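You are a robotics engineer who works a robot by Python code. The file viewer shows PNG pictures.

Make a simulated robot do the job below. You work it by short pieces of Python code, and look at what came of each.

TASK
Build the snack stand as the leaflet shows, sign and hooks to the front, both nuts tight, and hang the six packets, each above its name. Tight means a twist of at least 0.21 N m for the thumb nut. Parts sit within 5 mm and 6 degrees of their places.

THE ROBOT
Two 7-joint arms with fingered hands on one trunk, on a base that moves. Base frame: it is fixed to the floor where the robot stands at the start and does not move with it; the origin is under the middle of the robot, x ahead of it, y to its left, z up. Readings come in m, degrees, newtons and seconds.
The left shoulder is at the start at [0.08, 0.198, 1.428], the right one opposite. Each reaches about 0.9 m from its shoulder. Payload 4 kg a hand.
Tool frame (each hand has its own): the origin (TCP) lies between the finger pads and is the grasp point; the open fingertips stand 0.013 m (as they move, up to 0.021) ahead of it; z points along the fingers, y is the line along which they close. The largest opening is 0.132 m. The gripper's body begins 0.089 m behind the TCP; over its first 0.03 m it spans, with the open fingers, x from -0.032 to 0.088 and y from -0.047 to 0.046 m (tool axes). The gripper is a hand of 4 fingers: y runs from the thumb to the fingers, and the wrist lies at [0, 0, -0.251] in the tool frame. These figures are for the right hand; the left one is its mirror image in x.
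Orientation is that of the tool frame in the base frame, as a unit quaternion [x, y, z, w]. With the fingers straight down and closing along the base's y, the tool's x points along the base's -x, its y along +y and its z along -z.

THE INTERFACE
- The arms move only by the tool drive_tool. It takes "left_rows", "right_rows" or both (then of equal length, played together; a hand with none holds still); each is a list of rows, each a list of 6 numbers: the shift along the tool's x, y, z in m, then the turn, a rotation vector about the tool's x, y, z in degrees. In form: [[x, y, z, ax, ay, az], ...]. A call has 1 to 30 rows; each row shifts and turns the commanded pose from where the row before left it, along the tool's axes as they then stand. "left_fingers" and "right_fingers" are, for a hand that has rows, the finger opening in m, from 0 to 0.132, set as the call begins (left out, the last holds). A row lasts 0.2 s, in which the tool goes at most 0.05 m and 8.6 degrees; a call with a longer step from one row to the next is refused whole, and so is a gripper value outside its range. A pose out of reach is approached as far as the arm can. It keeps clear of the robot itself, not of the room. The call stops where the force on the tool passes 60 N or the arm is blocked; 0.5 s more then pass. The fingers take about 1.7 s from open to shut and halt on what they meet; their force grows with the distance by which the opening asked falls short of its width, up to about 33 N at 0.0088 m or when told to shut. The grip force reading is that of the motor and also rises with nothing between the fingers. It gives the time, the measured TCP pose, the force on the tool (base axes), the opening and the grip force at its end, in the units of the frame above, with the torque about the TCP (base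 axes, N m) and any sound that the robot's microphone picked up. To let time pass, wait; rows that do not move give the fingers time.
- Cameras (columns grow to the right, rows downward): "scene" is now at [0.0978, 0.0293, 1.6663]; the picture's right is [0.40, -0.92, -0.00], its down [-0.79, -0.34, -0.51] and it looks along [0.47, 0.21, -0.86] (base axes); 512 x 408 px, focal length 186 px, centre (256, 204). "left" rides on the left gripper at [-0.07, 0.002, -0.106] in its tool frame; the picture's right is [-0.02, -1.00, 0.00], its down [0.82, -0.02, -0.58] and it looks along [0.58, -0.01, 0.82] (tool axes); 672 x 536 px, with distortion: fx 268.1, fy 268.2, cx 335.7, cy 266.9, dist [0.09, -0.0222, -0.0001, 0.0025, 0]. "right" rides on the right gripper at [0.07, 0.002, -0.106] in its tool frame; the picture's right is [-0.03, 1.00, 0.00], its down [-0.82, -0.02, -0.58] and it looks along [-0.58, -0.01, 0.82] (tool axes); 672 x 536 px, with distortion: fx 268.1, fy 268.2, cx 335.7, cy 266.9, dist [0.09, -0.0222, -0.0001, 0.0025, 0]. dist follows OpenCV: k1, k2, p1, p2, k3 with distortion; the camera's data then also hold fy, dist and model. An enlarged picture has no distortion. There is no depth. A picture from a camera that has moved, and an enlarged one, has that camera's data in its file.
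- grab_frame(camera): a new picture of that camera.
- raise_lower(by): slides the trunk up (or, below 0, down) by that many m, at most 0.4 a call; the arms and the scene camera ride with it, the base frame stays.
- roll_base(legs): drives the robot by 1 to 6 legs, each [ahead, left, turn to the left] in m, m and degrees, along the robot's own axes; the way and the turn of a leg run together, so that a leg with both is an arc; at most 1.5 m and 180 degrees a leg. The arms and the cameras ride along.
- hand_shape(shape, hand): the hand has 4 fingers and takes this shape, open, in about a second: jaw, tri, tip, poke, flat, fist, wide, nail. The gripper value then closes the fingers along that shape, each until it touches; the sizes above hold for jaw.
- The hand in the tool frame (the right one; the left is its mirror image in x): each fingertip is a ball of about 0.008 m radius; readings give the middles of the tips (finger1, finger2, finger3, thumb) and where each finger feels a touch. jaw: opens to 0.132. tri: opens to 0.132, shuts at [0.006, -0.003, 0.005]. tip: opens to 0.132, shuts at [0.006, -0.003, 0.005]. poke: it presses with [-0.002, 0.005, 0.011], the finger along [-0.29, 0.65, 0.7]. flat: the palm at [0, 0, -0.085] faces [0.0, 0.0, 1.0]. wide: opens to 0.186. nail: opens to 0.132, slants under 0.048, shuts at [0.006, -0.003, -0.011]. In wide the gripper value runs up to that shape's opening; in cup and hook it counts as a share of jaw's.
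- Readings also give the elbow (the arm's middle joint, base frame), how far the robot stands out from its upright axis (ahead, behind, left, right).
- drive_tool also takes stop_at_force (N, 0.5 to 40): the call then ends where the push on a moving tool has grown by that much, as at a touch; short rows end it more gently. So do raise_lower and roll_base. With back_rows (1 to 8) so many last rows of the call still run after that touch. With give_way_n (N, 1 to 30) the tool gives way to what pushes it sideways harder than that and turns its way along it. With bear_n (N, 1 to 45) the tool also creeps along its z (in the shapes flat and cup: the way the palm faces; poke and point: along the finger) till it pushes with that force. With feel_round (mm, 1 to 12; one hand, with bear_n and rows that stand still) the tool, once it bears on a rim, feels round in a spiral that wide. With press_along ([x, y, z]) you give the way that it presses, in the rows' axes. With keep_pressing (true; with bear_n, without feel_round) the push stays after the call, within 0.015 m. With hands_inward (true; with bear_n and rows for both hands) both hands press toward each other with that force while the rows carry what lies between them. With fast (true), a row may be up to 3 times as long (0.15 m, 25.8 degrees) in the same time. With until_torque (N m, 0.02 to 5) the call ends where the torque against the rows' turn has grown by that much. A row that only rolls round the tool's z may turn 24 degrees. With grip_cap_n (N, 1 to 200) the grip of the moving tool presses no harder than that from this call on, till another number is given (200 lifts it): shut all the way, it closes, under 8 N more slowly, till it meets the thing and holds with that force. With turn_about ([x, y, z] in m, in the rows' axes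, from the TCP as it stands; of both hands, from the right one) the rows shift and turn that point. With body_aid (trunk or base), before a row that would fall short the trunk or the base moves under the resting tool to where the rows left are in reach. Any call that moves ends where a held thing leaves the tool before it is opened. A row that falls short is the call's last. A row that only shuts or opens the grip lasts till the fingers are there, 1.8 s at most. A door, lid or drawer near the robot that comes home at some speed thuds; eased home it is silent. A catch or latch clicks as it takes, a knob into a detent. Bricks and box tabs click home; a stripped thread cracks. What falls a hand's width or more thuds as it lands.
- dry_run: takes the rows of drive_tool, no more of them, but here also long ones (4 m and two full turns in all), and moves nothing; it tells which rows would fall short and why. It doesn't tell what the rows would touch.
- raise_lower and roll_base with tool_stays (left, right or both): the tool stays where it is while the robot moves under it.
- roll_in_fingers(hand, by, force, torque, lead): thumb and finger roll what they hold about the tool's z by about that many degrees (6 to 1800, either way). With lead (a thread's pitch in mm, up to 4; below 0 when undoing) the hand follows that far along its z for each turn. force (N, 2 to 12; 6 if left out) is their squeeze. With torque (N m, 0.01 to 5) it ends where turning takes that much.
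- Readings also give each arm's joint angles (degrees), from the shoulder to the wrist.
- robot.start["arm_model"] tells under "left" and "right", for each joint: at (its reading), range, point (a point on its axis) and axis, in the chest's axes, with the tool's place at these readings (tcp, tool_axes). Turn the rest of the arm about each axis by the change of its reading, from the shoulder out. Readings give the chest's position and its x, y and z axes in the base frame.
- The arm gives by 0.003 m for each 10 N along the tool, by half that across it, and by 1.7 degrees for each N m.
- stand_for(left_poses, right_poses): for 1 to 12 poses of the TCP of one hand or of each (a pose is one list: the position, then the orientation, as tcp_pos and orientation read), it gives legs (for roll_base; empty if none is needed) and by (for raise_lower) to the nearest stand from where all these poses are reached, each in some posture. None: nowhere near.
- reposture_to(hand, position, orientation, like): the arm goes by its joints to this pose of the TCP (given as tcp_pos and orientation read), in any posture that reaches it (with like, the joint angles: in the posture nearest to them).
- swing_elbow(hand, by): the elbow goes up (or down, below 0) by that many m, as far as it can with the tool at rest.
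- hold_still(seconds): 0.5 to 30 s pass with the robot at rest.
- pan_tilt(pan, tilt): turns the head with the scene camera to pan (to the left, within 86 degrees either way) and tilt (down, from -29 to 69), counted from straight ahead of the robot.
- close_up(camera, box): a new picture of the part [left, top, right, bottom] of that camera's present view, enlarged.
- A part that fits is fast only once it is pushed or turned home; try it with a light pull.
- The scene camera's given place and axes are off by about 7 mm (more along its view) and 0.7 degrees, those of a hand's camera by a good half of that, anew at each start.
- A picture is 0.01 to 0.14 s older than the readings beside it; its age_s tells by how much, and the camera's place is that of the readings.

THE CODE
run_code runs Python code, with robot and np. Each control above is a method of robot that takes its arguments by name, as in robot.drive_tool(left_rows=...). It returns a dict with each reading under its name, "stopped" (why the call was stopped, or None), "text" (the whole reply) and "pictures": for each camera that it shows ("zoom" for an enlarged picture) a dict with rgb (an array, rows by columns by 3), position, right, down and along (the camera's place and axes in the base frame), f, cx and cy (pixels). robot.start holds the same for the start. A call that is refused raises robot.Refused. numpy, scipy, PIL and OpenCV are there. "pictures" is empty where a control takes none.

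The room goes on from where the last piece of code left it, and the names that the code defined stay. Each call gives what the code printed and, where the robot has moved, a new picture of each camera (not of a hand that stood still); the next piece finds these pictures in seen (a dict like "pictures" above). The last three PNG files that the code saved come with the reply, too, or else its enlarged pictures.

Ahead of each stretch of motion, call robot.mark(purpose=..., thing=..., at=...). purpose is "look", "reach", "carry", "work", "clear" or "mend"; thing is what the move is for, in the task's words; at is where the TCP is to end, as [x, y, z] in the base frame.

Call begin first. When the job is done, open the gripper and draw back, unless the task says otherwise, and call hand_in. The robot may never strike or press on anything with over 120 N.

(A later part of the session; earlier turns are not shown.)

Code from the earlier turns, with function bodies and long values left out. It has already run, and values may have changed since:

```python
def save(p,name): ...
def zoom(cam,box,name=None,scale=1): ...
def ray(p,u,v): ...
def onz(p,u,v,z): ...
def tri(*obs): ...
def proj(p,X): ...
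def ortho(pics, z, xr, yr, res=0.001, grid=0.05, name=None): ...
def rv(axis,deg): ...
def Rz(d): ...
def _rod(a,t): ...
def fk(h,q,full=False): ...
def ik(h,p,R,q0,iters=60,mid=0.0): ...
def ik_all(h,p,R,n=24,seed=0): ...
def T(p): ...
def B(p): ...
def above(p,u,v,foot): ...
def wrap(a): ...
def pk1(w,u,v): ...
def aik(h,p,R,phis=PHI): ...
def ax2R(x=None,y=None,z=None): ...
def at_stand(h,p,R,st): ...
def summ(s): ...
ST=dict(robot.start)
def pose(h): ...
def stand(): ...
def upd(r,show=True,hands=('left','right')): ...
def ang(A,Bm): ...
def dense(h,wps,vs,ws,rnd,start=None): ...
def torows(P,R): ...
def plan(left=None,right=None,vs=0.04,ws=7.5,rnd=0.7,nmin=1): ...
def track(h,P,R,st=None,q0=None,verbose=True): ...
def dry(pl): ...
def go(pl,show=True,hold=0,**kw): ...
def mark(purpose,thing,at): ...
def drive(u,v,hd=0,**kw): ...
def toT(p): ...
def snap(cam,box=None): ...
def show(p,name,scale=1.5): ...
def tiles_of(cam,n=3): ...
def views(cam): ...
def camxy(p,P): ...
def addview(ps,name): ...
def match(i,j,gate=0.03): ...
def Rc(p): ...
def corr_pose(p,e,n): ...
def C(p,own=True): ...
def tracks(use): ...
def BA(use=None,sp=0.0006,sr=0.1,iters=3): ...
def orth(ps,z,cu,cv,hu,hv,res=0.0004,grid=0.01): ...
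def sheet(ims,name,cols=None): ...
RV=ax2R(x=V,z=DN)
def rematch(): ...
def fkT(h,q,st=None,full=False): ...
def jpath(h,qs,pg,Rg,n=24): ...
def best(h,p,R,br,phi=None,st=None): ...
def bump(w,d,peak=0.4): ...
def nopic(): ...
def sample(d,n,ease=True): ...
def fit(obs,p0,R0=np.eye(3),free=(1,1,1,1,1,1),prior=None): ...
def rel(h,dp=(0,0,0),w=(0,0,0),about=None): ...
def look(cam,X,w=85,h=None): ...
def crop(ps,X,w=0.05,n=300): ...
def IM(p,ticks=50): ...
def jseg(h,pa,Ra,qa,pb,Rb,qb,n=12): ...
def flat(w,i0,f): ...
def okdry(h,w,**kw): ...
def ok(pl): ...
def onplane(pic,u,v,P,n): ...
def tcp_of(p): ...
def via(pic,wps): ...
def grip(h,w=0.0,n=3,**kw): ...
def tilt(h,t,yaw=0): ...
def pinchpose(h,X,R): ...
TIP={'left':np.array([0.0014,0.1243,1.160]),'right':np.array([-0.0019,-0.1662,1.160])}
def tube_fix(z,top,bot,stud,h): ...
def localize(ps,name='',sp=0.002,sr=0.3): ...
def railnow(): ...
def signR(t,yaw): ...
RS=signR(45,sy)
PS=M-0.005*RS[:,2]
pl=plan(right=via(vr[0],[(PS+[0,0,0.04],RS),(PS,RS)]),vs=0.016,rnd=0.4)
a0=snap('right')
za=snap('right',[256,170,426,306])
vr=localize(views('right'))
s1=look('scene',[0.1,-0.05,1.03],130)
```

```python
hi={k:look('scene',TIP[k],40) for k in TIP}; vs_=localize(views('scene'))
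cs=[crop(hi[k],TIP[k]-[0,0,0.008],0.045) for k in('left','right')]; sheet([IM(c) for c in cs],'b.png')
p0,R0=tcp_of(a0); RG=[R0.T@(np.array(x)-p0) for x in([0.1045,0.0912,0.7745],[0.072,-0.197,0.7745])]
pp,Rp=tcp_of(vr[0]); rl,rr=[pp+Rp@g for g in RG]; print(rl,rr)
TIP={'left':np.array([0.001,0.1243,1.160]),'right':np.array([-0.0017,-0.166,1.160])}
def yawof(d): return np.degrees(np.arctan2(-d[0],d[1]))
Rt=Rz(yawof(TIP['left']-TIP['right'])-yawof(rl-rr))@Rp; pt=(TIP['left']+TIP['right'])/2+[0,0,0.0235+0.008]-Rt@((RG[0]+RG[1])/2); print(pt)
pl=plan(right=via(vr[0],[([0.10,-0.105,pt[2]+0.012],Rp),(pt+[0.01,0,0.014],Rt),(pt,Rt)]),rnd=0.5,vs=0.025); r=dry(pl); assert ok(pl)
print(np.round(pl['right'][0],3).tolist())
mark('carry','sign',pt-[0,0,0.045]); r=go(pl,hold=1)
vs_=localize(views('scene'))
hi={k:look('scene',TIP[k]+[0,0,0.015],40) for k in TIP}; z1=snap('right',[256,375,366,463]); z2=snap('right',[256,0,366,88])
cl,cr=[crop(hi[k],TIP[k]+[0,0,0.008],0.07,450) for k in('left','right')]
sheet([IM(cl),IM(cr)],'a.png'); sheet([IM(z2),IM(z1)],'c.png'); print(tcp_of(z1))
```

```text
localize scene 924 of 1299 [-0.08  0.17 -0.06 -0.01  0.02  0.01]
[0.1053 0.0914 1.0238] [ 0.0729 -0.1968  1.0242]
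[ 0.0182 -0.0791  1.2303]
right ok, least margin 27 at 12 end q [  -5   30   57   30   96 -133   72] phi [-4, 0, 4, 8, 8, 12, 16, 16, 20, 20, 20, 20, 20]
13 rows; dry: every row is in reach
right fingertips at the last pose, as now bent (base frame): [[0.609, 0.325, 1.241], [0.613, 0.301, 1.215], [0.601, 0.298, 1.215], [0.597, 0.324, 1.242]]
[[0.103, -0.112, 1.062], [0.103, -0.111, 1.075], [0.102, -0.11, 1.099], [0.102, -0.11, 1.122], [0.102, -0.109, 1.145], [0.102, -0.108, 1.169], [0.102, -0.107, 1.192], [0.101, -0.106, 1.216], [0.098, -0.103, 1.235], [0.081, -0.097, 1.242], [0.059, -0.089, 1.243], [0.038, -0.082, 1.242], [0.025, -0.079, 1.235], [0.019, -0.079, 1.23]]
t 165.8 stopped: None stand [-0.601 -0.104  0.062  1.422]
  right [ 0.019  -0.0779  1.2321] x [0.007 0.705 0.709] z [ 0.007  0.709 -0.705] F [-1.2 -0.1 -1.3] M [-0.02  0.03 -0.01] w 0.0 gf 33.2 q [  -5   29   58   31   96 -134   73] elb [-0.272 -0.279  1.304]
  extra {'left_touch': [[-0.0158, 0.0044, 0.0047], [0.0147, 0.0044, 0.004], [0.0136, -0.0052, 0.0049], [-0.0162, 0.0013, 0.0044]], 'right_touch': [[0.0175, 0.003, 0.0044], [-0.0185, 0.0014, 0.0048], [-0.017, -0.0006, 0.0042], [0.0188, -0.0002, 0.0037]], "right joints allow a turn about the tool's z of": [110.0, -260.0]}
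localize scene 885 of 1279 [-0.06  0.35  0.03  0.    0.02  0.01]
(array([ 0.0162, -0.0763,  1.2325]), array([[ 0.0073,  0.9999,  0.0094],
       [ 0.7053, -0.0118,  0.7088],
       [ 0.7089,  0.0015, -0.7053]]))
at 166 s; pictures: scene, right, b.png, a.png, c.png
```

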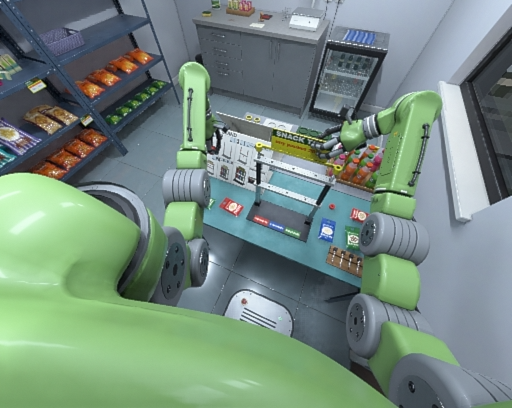

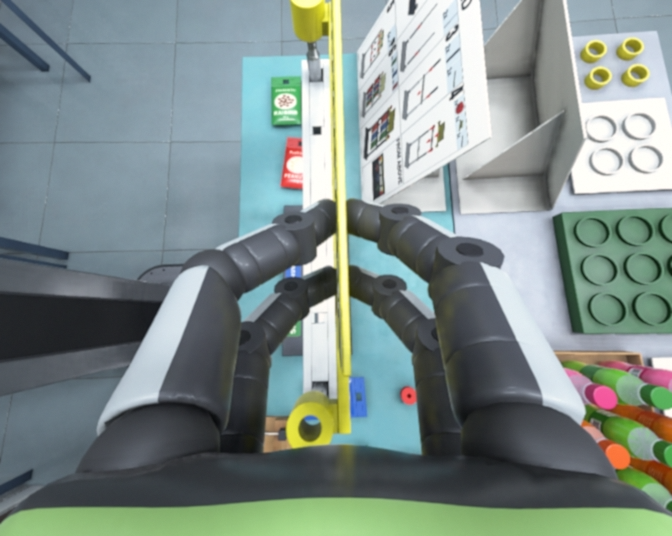

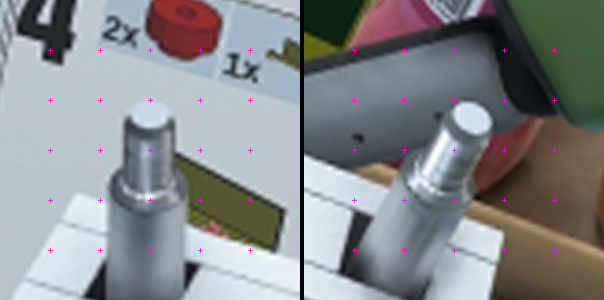

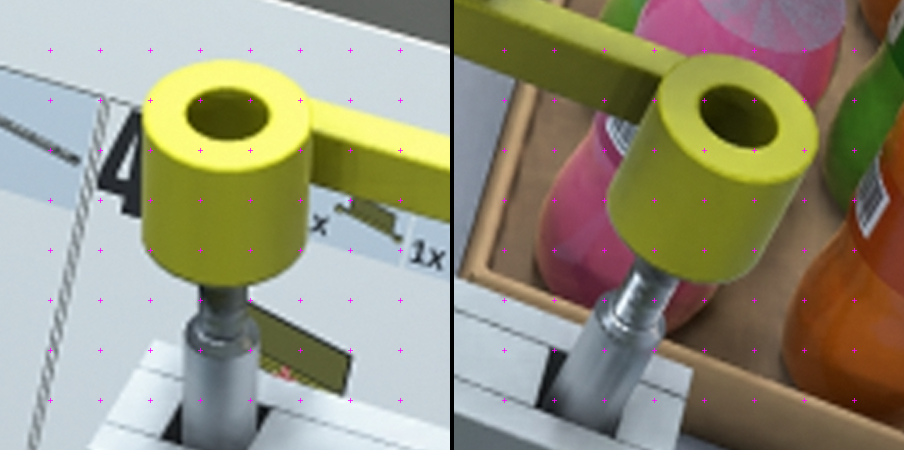

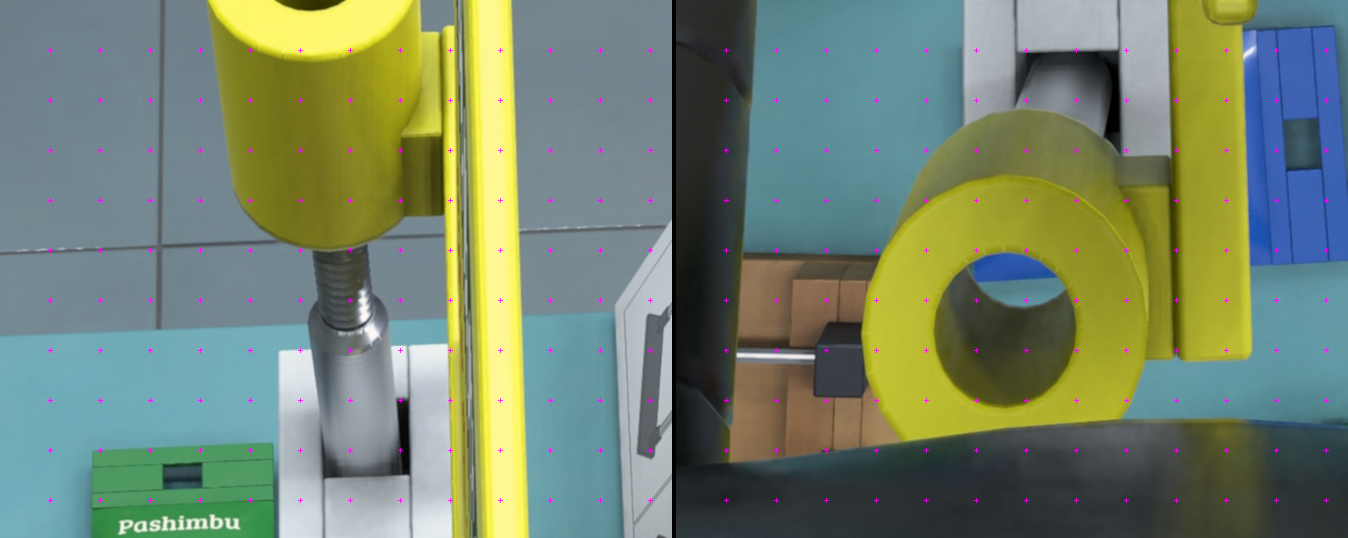

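```python
print('ring R top',tri((cr,284,116),(C(z1),329,330)),'bottom (hand)',onz(C(z1),344,247,1.170))
print('post L',tri((cl,221,340),(C(z2),348,320)),'scene',onz(cl,221,340,1.1435),onz(cr,178,318,1.1435))
print('post R base (hand)',onz(C(z1),393,100,1.1235))
print('ring L bottom (hand)',onz(C(z2),320,182,1.170),'post L (hand)',onz(C(z2),348,320,1.1435))
for z in(1.192,1.194): print(z,onz(cl,227,114,z),onz(cr,284,116,z))
print('ring L bottom',tri((cl,224,233),(C(z2),320,182))); nopic()
```

```text
ring R top (array([-0.0029, -0.1648,  1.195 ]), [0.001, 0.001]) bottom (hand) [-0.0043 -0.1651  1.17  ]
post L (array([-0.0016,  0.124 ,  1.1469]), [0.0011, 0.0011]) scene [0.0005 0.1243 1.1435] [-0.0005 -0.1667  1.1435]
post R base (hand) [-0.0026 -0.1624  1.1235]
ring L bottom (hand) [-0.0026  0.1222  1.17  ] post L (hand) [-0.0014  0.1292  1.1435]
1.192 [-0.0001  0.124   1.192 ] [ 0.0007 -0.1664  1.192 ]
1.194 [-0.0022  0.1232  1.194 ] [-0.0014 -0.166   1.194 ]
ring L bottom (array([-0.0025,  0.123 ,  1.1696]), [0.0002, 0.0002])
at 166 s; pictures: z.png
```

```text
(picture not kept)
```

```python
mark('work','sign',pt-[0,0,0.045])
r=go(plan(right=[rel('right',[0.0014,0.0003,-0.002]),rel('right',[0.0014,0.0003,-0.019])],vs=0.003,rnd=0),stop_at_force=2.5)
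hi={k:look('scene',TIP[k]+[0,0,0.005],40) for k in TIP}; z1=snap('right',[256,375,366,463]); z2=snap('right',[256,0,366,88])
cl,cr=[crop(hi[k],TIP[k],0.07,330) for k in('left','right')]
sheet([IM(cl,0),IM(cr,0),IM(z2,0).resize((412,330)),IM(z1,0).resize((412,330))],'a.png',2)
```

```text
t 167.8 stopped: None stand [-0.602 -0.103  0.062  1.422]
  right [ 0.0194 -0.08    1.2128] x [0.007 0.705 0.709] z [ 0.007  0.709 -0.705] F [-0.4  0.7 -0.7] M [-0.06 -0.02 -0.03] w 0.0 gf 33.0 q [  -4   28   55   32   95 -132   70] elb [-0.277 -0.283  1.288]
  extra {'left_touch': [[-0.0142, 0.0038, 0.0052], [0.0154, 0.0054, 0.004], [0.0147, -0.0054, 0.0046], [-0.0157, 0.0007, 0.0036]], 'right_touch': [[0.0182, 0.0027, 0.0043], [-0.0181, 0.0012, 0.0039], [-0.018, -0.001, 0.0037], [0.0191, 0.0005, 0.0039]], "right joints allow a turn about the tool's z of": [110.0, -260.0]}
at 168 s; pictures: scene, right, a.png
```

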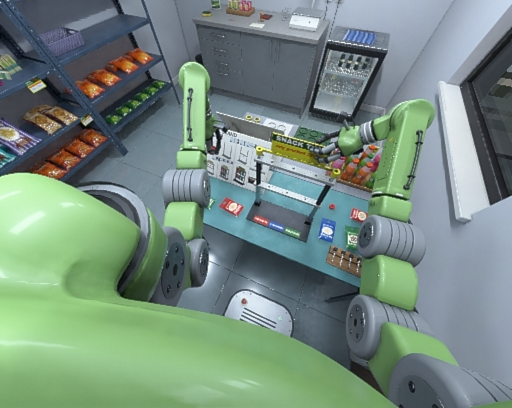

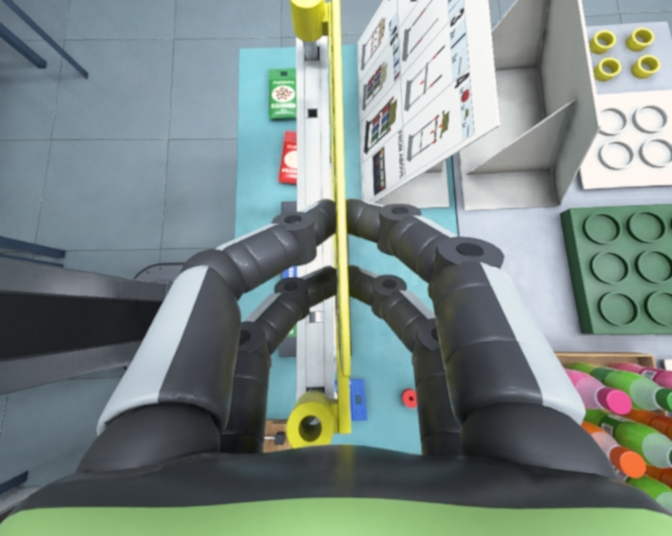

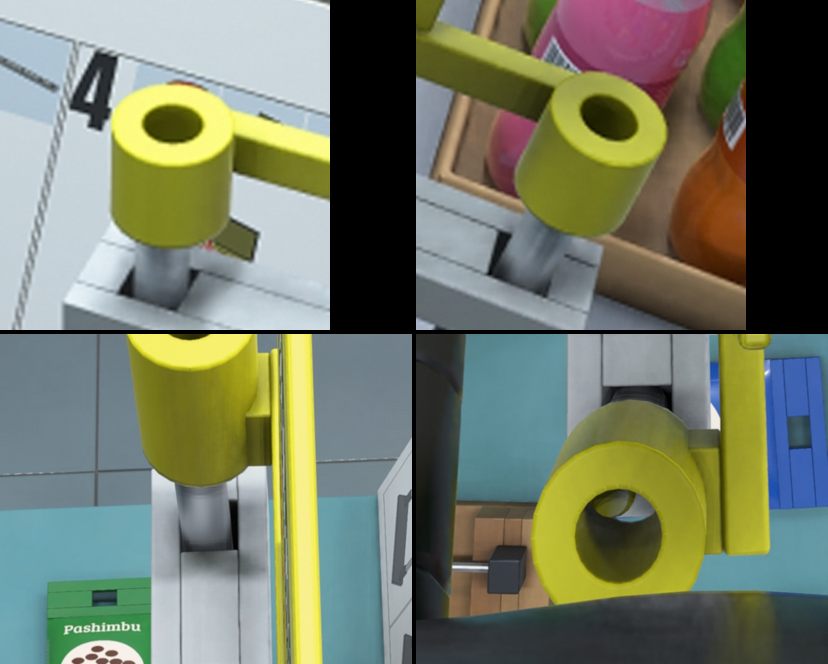

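```python
c=[0.001,0.124,1.15]
r=go(plan(right=[rel('right',[0,0,-0.002],[0,0,-0.3],c),rel('right',[0,0,-0.034],[0,0,-0.3],c)],vs=0.003,rnd=0),stop_at_force=4)
hi={k:look('scene',TIP[k]+[0,0,-0.01],40) for k in TIP}; z1=snap('right',[256,375,366,463]); z2=snap('right',[256,0,366,88])
cl,cr=[crop(hi[k],TIP[k]-[0,0,0.02],0.07,330) for k in('left','right')]
sheet([IM(cl,0),IM(cr,0),IM(z2,0).resize((412,330)),IM(z1,0).resize((412,330))],'a.png',2)
```

```text
t 170.6 stopped: stopped in row 11 (right hand): the force on the tool changed by as much as was asked; the commanded pose now lies on the row's line, as far along as the tool got stand [-0.601 -0.104  0.062  1.422]
  right [ 0.0182 -0.079   1.1867] x [0.009 0.704 0.71 ] z [ 0.006  0.71  -0.704] F [-0.8 -1.1  1.1] M [ 0.02  0.06 -0.04] w 0.0 gf 33.7 q [  -4   26   54   34   93 -129   67] elb [-0.281 -0.282  1.279]
  extra {'left_touch': [[-0.0153, 0.005, 0.0051], [0.015, 0.0053, 0.004], [0.0136, -0.0052, 0.005], [-0.016, 0.0011, 0.0036]], 'right_touch': [[0.0181, 0.0029, 0.0046], [-0.0186, 0.0023, 0.0042], [-0.018, -0.0007, 0.0038], [0.0184, 0.0004, 0.0039]], "right joints allow a turn about the tool's z of": [120.0, -250.0], 'stopped in row 11 (right hand)': "the force on the tool changed by as much as was asked; the commanded pose now lies on the row's line, as far along as the tool got"}
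at 171 s; pictures: scene, right, a.png
```

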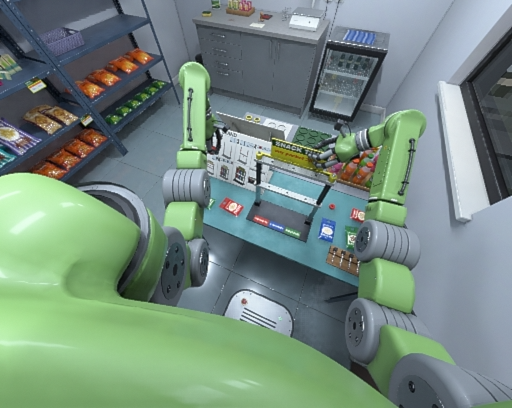

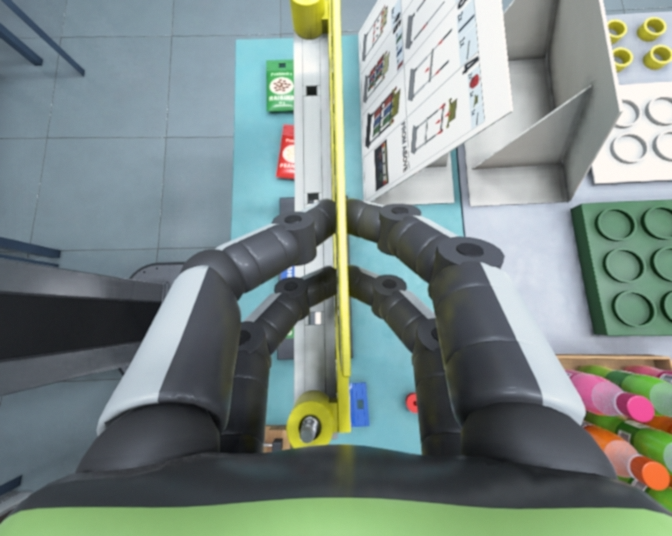

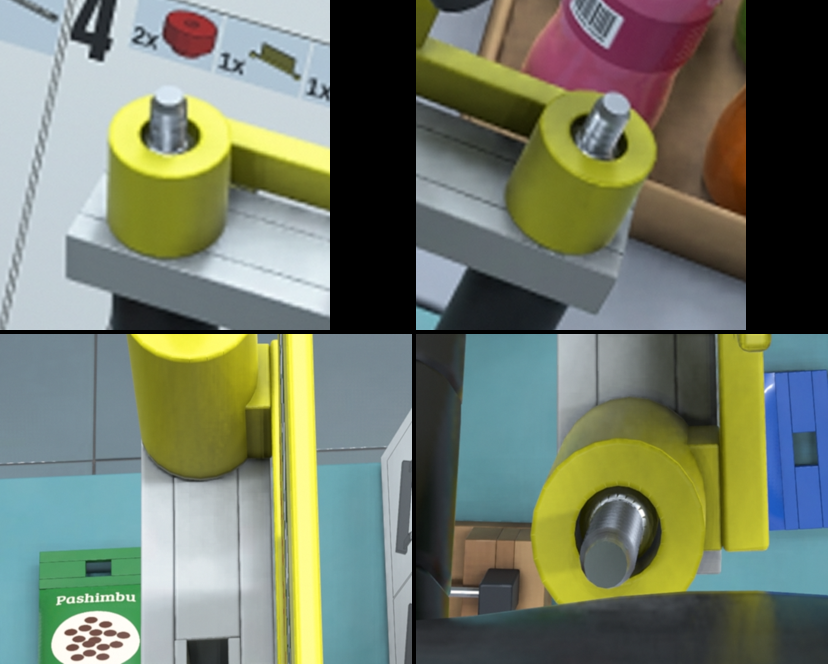

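```python
za=snap('left',[246,170,416,306]); pp,Rp=tcp_of(za); nt=Rp.T@(onplane(C(za),315,388,pp-0.0014*Rp[:,2],Rp[:,2])-pp); print(nt); sheet([IM(za)],'b.png')
RNL=Rz(60)@RV
mark('clear','sign',[0.018,-0.14,1.25]); r=grip('right',0.03,n=2)
p,R=pose('right')
wR=[(p-0.06*R[:,2],R),([0.017,-0.17,1.27],signR(55,-0.5))]
wL=[([-0.03,0.21,1.19],Rz(35)@RV),([0.001,0.1243,1.192],RNL),([0.001,0.1243,1.180],RNL)]
pl=plan(left=wL,right=wR,rnd=0.4,vs=0.025); r=dry(pl); assert ok(pl)
mark('carry','thumb nut',[0.001,0.1243,1.175]); r=go(pl,hold=1)
vs_=localize(views('scene')); vl=localize(views('left'))
s1=look('scene',TIP['left']+[0,0,0.005],40); z2=look('right',TIP['left'],70)
cl=crop(s1,TIP['left']+[0,0,0.003],0.07,450); ch=crop(z2,TIP['left']+[0,0,0.003],0.07,450)
sheet([IM(cl),IM(ch)],'a.png'); print(tcp_of(vl[0]))
```

```text
[ 0.0009  0.0004 -0.0014]
t 172.2 stopped: None stand [-0.602 -0.104  0.062  1.422]
  right [ 0.0179 -0.0787  1.1872] x [0.008 0.705 0.709] z [ 0.008  0.709 -0.705] F [-0.2  0.2 -0.1] M [-0.   -0.02  0.  ] w 0.0304 gf 0.0 q [  -4   26   54   34   93 -129   67] elb [-0.281 -0.282  1.279]
  extra {'left_mean force': [-0.09, -0.17, -0.09], 'left_touch': [[-0.0151, 0.0038, 0.0049], [0.0146, 0.0049, 0.0043], [0.0145, -0.0055, 0.0054], [-0.0162, 0.0005, 0.0043]], 'right_mean force': [-0.11, -0.1, 0.61], "right joints allow a turn about the tool's z of": [120.0, -250.0]}
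left ok, least margin 5 at 7 end q [   3   26   70   20   70 -159  126] phi [20, 20, 20, 20, 20, 20, 20, 20, 20, 20, 20]
right ok, least margin 21 at 11 end q [   8   31   58   28  117 -143   75] phi [20, 20, 20, 20, 20, 20, 20, 20, 20, 20, 20]
11 rows; dry: every row is in reach
left fingertips at the last pose, as now bent (base frame): [[0.57, 0.504, 1.175], [0.536, 0.517, 1.176], [0.532, 0.504, 1.175], [0.568, 0.497, 1.176]]
right fingertips at the last pose, as now bent (base frame): [[0.64, 0.237, 1.282], [0.644, 0.216, 1.252], [0.598, 0.209, 1.252], [0.595, 0.23, 1.282]]
t 175.1 stopped: None stand [-0.601 -0.104  0.062  1.423]
  left [0.0008 0.1238 1.181 ] x [-0.866  0.499  0.002] z [-0.003 -0.001 -1.   ] F [ 0.1 -0.6  0.3] M [-0.03  0.01  0.  ] w 0.0 gf 5.8 q [   3   26   76   12   62 -151  119] elb [-0.299  0.106  1.346]
  right [ 0.0148 -0.1716  1.2704] x [0.005 0.572 0.82 ] z [ 0.015  0.82  -0.572] F [ 0.7 -0.1 -0.7] M [-0.02 -0.02  0.01] w 0.0304 gf 0.0 q [   8   29   59   29  117 -143   76] elb [-0.277 -0.337  1.308]
  extra {'left_touch': [[-0.0146, 0.0041, 0.005], [0.0144, 0.0046, 0.004], [0.0135, -0.0049, 0.0053], [-0.0171, 0.0013, 0.0041]], "left joints allow a turn about the tool's z of": [300.0, -60.0], "right joints allow a turn about the tool's z of": [110.0, -270.0]}
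localize scene 811 of 998 [ 0.12  0.08 -0.12 -0.01  0.    0.01]
localize left 33 of 75 [ 2.11  0.54  0.02 -0.13  0.06 -0.01]
(array([-0.0004,  0.1237,  1.1812]), array([[-0.8669,  0.4986, -0.0022],
       [ 0.4986,  0.8669, -0.0005],
       [ 0.0017, -0.0015, -1.    ]]))
at 175 s; pictures: scene, right, left, b.png, a.png
```

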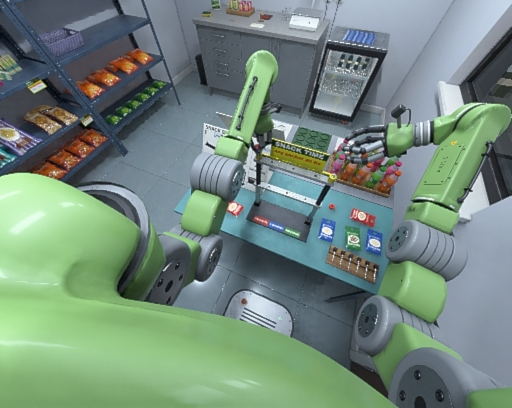

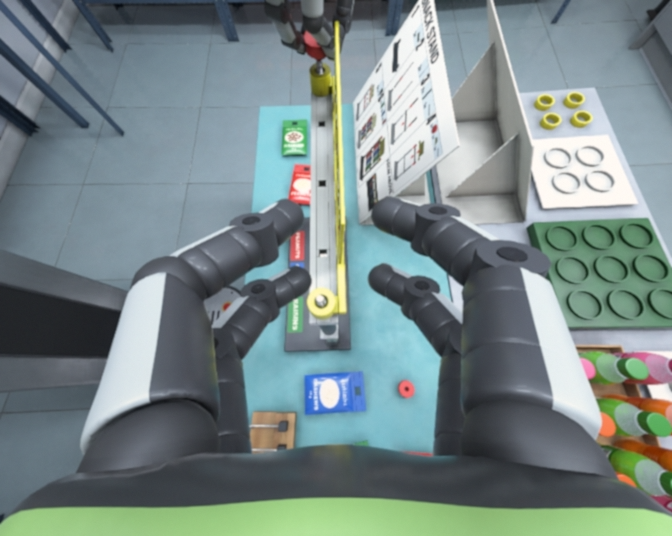

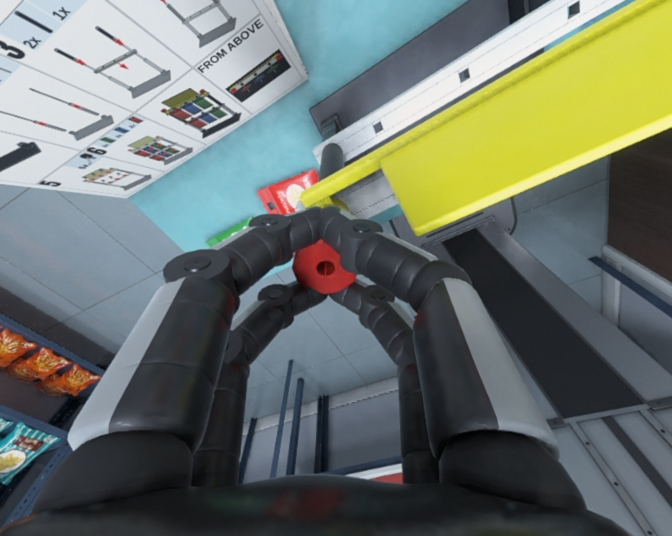

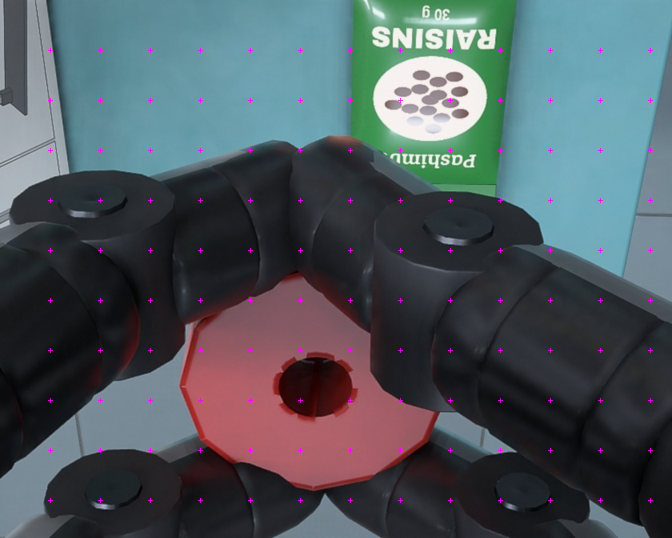

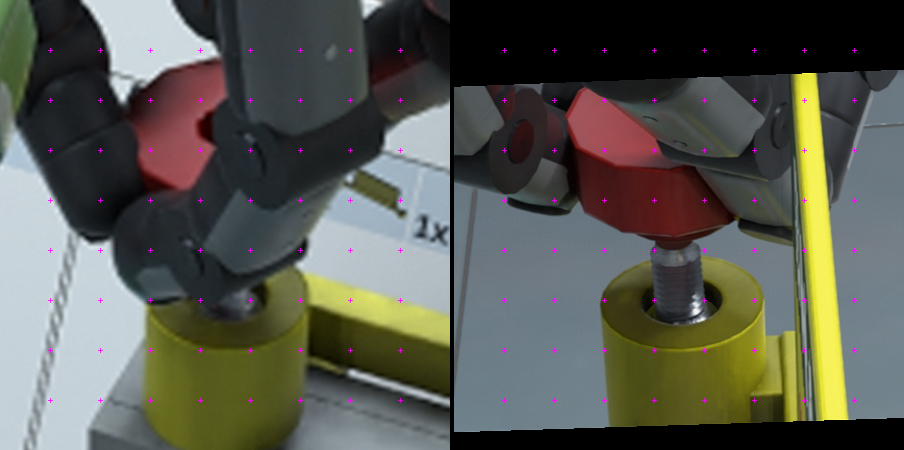

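```python
za=snap('left',[246,170,416,306])
print('nut top',tri((cl,224,127),(C(za),315,388)),onz(cl,224,127,1.1825),onz(C(za),315,388,1.1825))
print('ring top',onz(cl,228,297,1.1475),'hand R',onz(ch,229,301,1.1475),'stud',onz(ch,221,243,1.160),onz(ch,227,312,1.1475))
print('nut left edge from right cam',onz(ch,113,125,1.1825))
sheet([IM(crop(s1,[0.001,0.1243,1.175],0.05,500)),IM(crop(z2,[0.001,0.1243,1.17],0.05,500))],'a.png')
```

```text
nut top (array([-0.0001,  0.1242,  1.1842]), [0.0003, 0.0003]) [0.0018 0.1252 1.1825] [-0.0011  0.1245  1.1825]
ring top [0.0012 0.1236 1.1475] hand R [0.0005 0.1258 1.1475] stud [0.0001 0.1238 1.16  ] [0.0001 0.1228 1.1475]
nut left edge from right cam [-0.0145  0.1244  1.1825]
at 175 s; pictures: a.png
```

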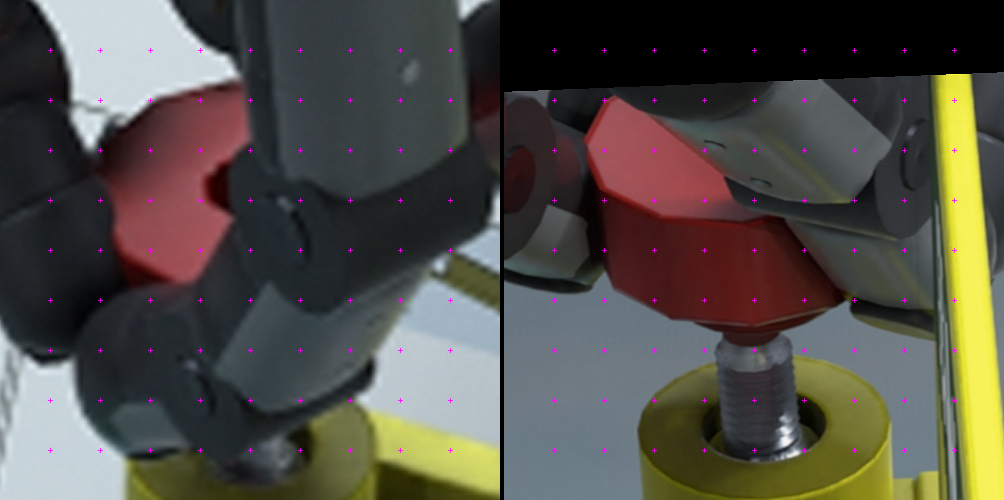

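```python
mark('work','thumb nut',[0.001,0.1243,1.165])
r=go(plan(left=[rel('left',[0.0002,-0.0002,-0.016])],vs=0.002),stop_at_force=2.5)
def nutview(h='left',name='a.png'):
    s1=look('scene',TIP[h]+[0,0,0.005],40); ims=[IM(crop(s1,TIP[h]+[0,0,0.005],0.06,400))]
    if h=='left': ims.append(IM(crop(look('right',TIP[h],70),TIP[h]+[0,0,0.005],0.06,400)))
    za=snap(h,[246,170,416,306]); ims.append(IM(za,0).resize((500,400))); sheet(ims,name); return za
za=nutview(); print(ST['left_fingertips'])
```

```text
t 176.6 stopped: stopped in row 5 (left hand): the force on the tool changed by as much as was asked; the commanded pose now lies on the row's line, as far along as the tool got stand [-0.6   -0.104  0.062  1.423]
  left [0.0017 0.1233 1.1762] x [-0.866  0.499  0.   ] z [ 0.  0. -1.] F [-0.2 -0.4  0.7] M [ 0.01  0.06 -0.02] w 0.0 gf 6.1 q [   3   26   76   12   62 -150  118] elb [-0.297  0.106  1.342]
  extra {'left_touch': [[-0.0148, 0.0039, 0.0049], [0.0151, 0.0047, 0.004], [0.0139, -0.0052, 0.0046], [-0.0159, 0.0014, 0.0039]], "left joints allow a turn about the tool's z of": [300.0, -60.0], 'stopped in row 5 (left hand)': "the force on the tool changed by as much as was asked; the commanded pose now lies on the row's line, as far along as the tool got"}
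[[-0.0183, 0.0061, 0.0052], [0.0181, 0.007, 0.004], [0.0176, -0.0075, 0.0055], [-0.0184, -0.0008, 0.0037]]
at 177 s; pictures: scene, left, a.png
```

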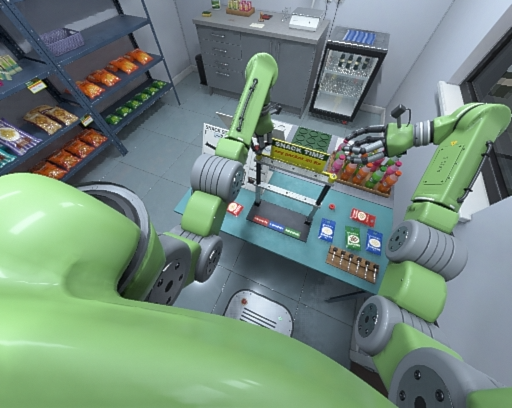

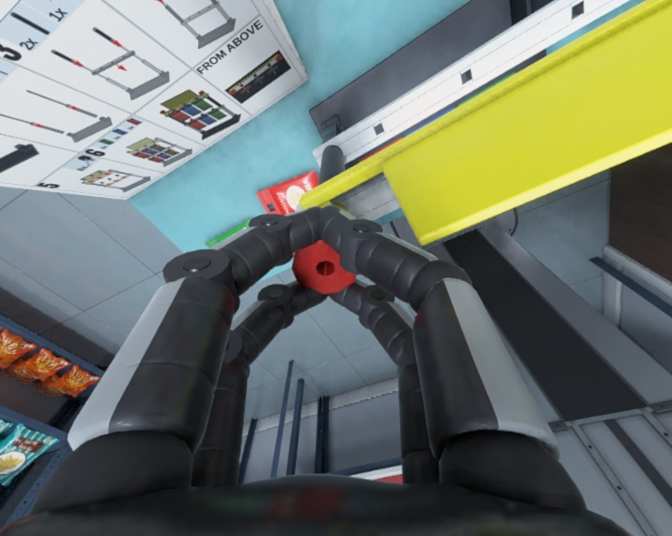

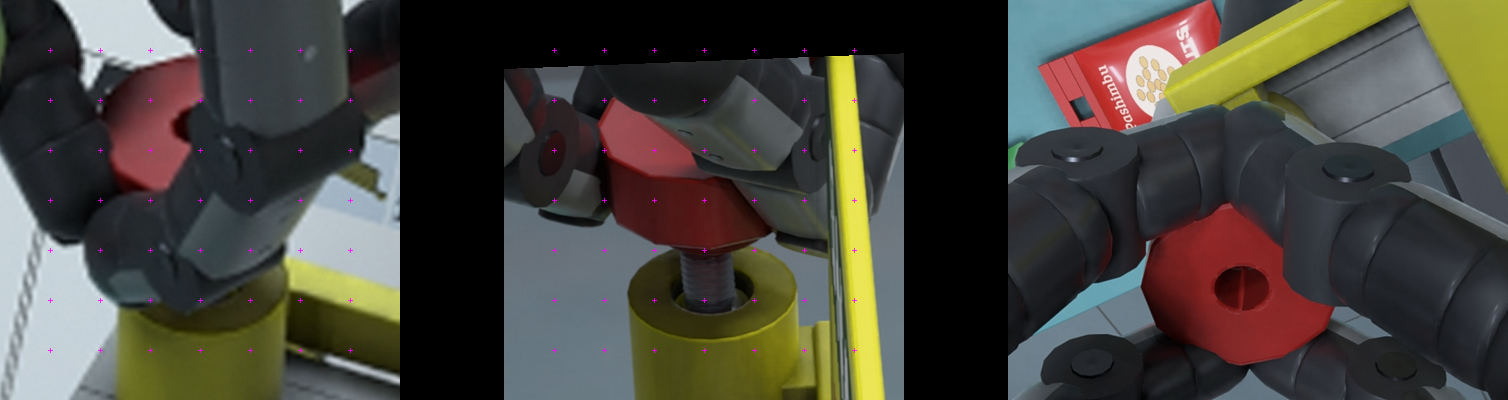

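```python
rows=[[0,0,0,0,0,12]]*6
print(robot.dry_run(left_rows=rows)['text'][:200])
r=upd(robot.drive_tool(left_rows=rows,bear_n=3,until_torque=0.15,turn_about=[0.0009,0.0004,0.0]),hands=('left',))
za=nutview(); print(ST['left_fingertips'])
```

```text
every row is in reach
left fingertips at the last pose, as now bent (base frame): [[0.556, 0.486, 1.171], [0.558, 0.522, 1.172], [0.544, 0.523, 1.171], [0.549, 0.486, 1.172]]
t 178.3 stopped: None stand [-0.601 -0.103  0.062  1.423]
  left [-0.0003  0.1251  1.1691] x [ 0.21   0.978 -0.   ] z [-0.003  0.001 -1.   ] F [-0.7 -0.5 -0.4] M [-0.01 -0.01  0.02] w 0.0 gf 5.5 q [   3   24   68   25   72 -162   57] elb [-0.293  0.108  1.313]
  extra {'left_touch': [[-0.0144, 0.0036, 0.0056], [0.0149, 0.0046, 0.0043], [0.0135, -0.0052, 0.0052], [-0.0155, 0.0013, 0.004]], "left joints allow a turn about the tool's z of": [230.0, -130.0]}
[[-0.0183, 0.0061, 0.0052], [0.0181, 0.007, 0.004], [0.0176, -0.0075, 0.0055], [-0.0184, -0.0008, 0.0037]]
at 178 s; pictures: scene, left, a.png
```

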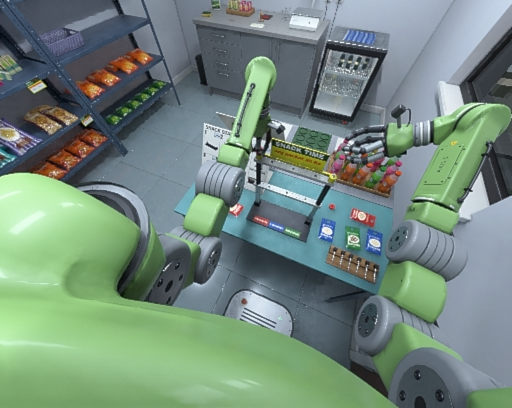

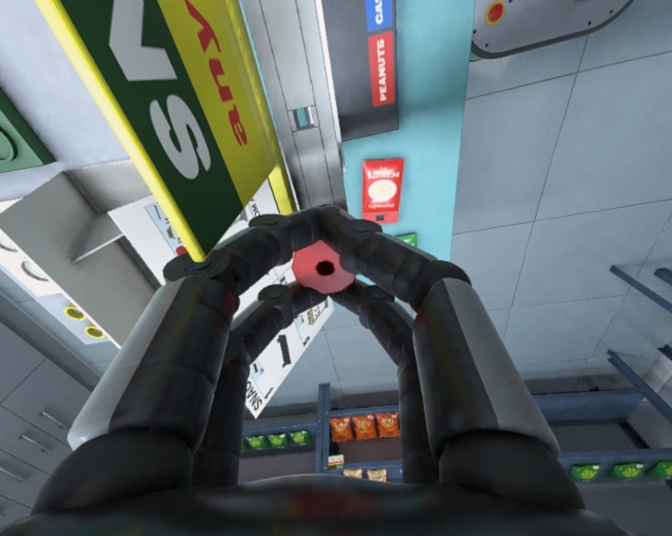

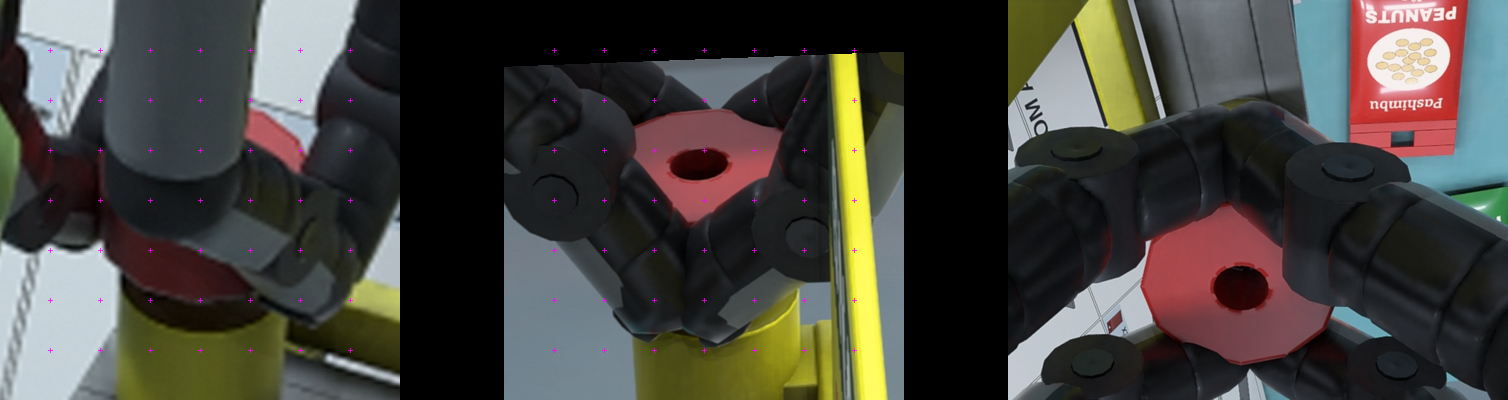

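```python
r=upd(robot.drive_tool(left_rows=[[0]*6]*5,bear_n=3),hands=('left',))
za=nutview(); print(ST['left_fingertips'])
```

```text
t 179.5 stopped: None stand [-0.601 -0.104  0.062  1.423]
  left [-0.0002  0.1246  1.1688] x [0.209 0.978 0.003] z [-0.002  0.003 -1.   ] F [ 0.5 -0.3  2.9] M [0.01 0.01 0.04] w 0.0 gf 6.0 q [   3   24   68   25   72 -161   57] elb [-0.29   0.106  1.314]
  extra {'left_mean force': [-0.57, 0.53, 2.47], 'left_touch': [[-0.0159, 0.0037, 0.0047], [0.0151, 0.0051, 0.0044], [0.0137, -0.005, 0.0042], [-0.0158, 0.0015, 0.004]], 'right_mean force': [0.25, -0.27, -0.11], "left joints allow a turn about the tool's z of": [230.0, -130.0]}
[[-0.0183, 0.0061, 0.0052], [0.0181, 0.007, 0.004], [0.0176, -0.0075, 0.0055], [-0.0184, -0.0008, 0.0037]]
at 180 s; pictures: scene, a.png
```

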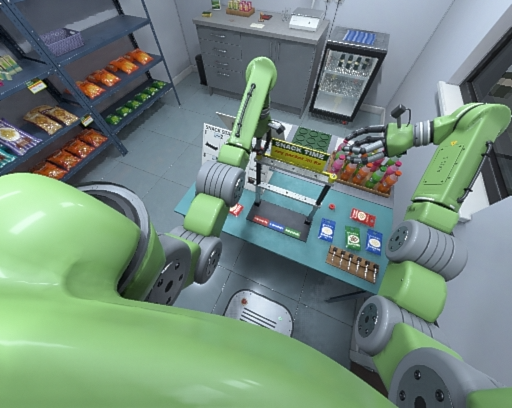

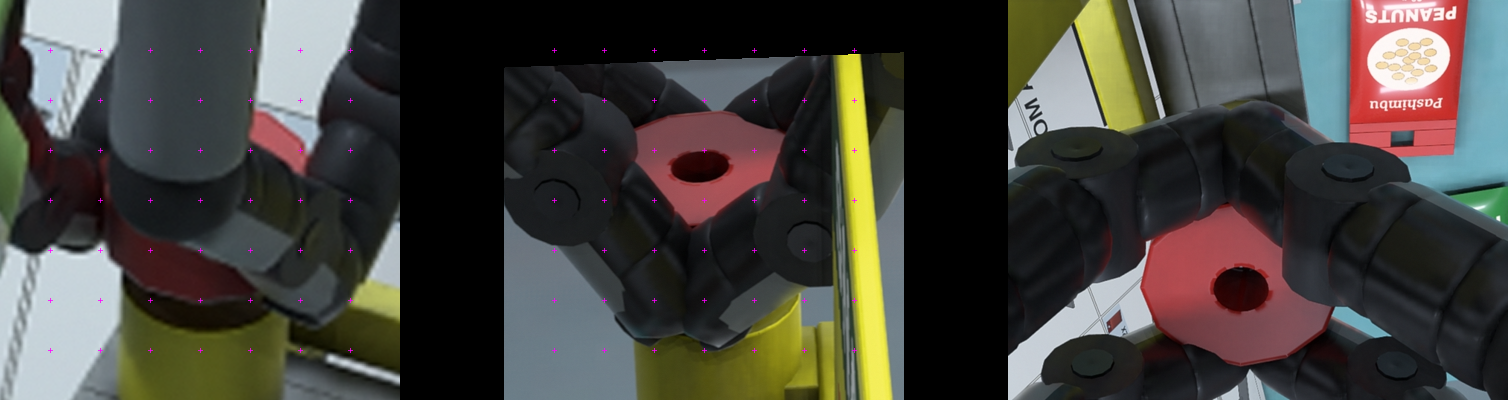

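```python
r=grip('left',0.024,n=1)
r=upd(robot.drive_tool(left_rows=[[0,0,0,0,0,-19]]*3,turn_about=[0.0009,0.0004,0.0]),hands=('left',))
za=snap('left',[246,170,416,306]); print(ST['left_fingertips'])
r=robot.roll_in_fingers(hand='left',by=24,lead=1.25,torque=0.25); upd(r,hands=('left',)); print(r['text'][:600]); print(ST['left_fingertips'])
zb=nutview(); sheet([IM(za),IM(zb)],'b.png')
```

```text
t 180.8 stopped: None stand [-0.601 -0.104  0.056  1.423]
  left [-0.0006  0.1238  1.1672] x [0.209 0.978 0.001] z [-0.004  0.002 -1.   ] F [-0.2 -0.6 -0.4] M [-0.05  0.02 -0.03] w 0.0261 gf 0.0 q [   3   24   68   25   72 -161   56] elb [-0.29   0.108  1.311]
  extra {'left_mean force': [-0.19, 0.31, 1.18], 'right_mean force': [0.0, 0.04, -0.2], "left joints allow a turn about the tool's z of": [230.0, -130.0]}
t 181.9 stopped: None stand [-0.601 -0.105  0.062  1.42 ]
  left [0.0008 0.1246 1.1665] x [-0.709  0.705 -0.001] z [-0.002 -0.004 -1.   ] F [-0.5 -0.9 -0.7] M [0.   0.02 0.01] w 0.0253 gf 0.0 q [   3   25   76   11   60 -148  102] elb [-0.301  0.107  1.336]
  extra {"left joints allow a turn about the tool's z of": [280.0, -70.0]}
[[-0.0176, 0.0205, 0.0053], [0.0179, 0.0201, 0.005], [0.0182, -0.0193, 0.0052], [-0.0181, -0.0206, 0.0057]]
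t 188.0 stopped: None stand [-0.601 -0.105  0.062  1.42 ]
  left [0.0012 0.125  1.1672] x [-0.36   0.933 -0.002] z [-0.003 -0.003 -1.   ] F [-0.   0.5  0.7] M [ 0.03 -0.02  0.  ] w 0.0131 gf 0.1 q [   3   24   74   16   63 -151   81] elb [-0.299  0.108  1.328]
  extra {'left_mean force': [0.02, 0.14, -1.49], 'right_mean force': [-0.01, 0.0, -0.05], 'fingers rolled': 24.0, 'strokes': 1}
clock: 188.0
left_tcp_pos: [0.5514, 0.5061, 1.1672]
left_orientation: [0.488, 0.873, -0.002, 0.0]
left_ft_force: [-0.1, 0.5, 0.7]
left_mean force: [0.02, 0.14, -1.49]
left_ft_torque: [0.03, -0.01, 0.0]
left_grip_width: 0.0131
left_gripper_force: 0.1
left_shape: tip
left_fingertips: [[-0.0181, 0.0153, 0.0057], [0.0178, 0.0143, 0.0061], [0.0178, -0.0142, 0.0039], [-0.0179, -0.0141, 0.0046]]
left_joint angles: [3.3, 24.5, 74.1, 15.5, 63.1, -151.3, 80.6]
left_elbow: [0.2591, 0.4342, 1.328]
right_tcp_pos: [0.6188, 0.217, 1.2703]
right_orientation: [0.571, 0.678, 0.3, -0.352]
right_ft_force: [0.0, 1
[[-0.0181, 0.0153, 0.0057], [0.0178, 0.0143, 0.0061], [0.0178, -0.0142, 0.0039], [-0.0179, -0.0141, 0.0046]]
at 188 s; pictures: scene, left, a.png, b.png
```

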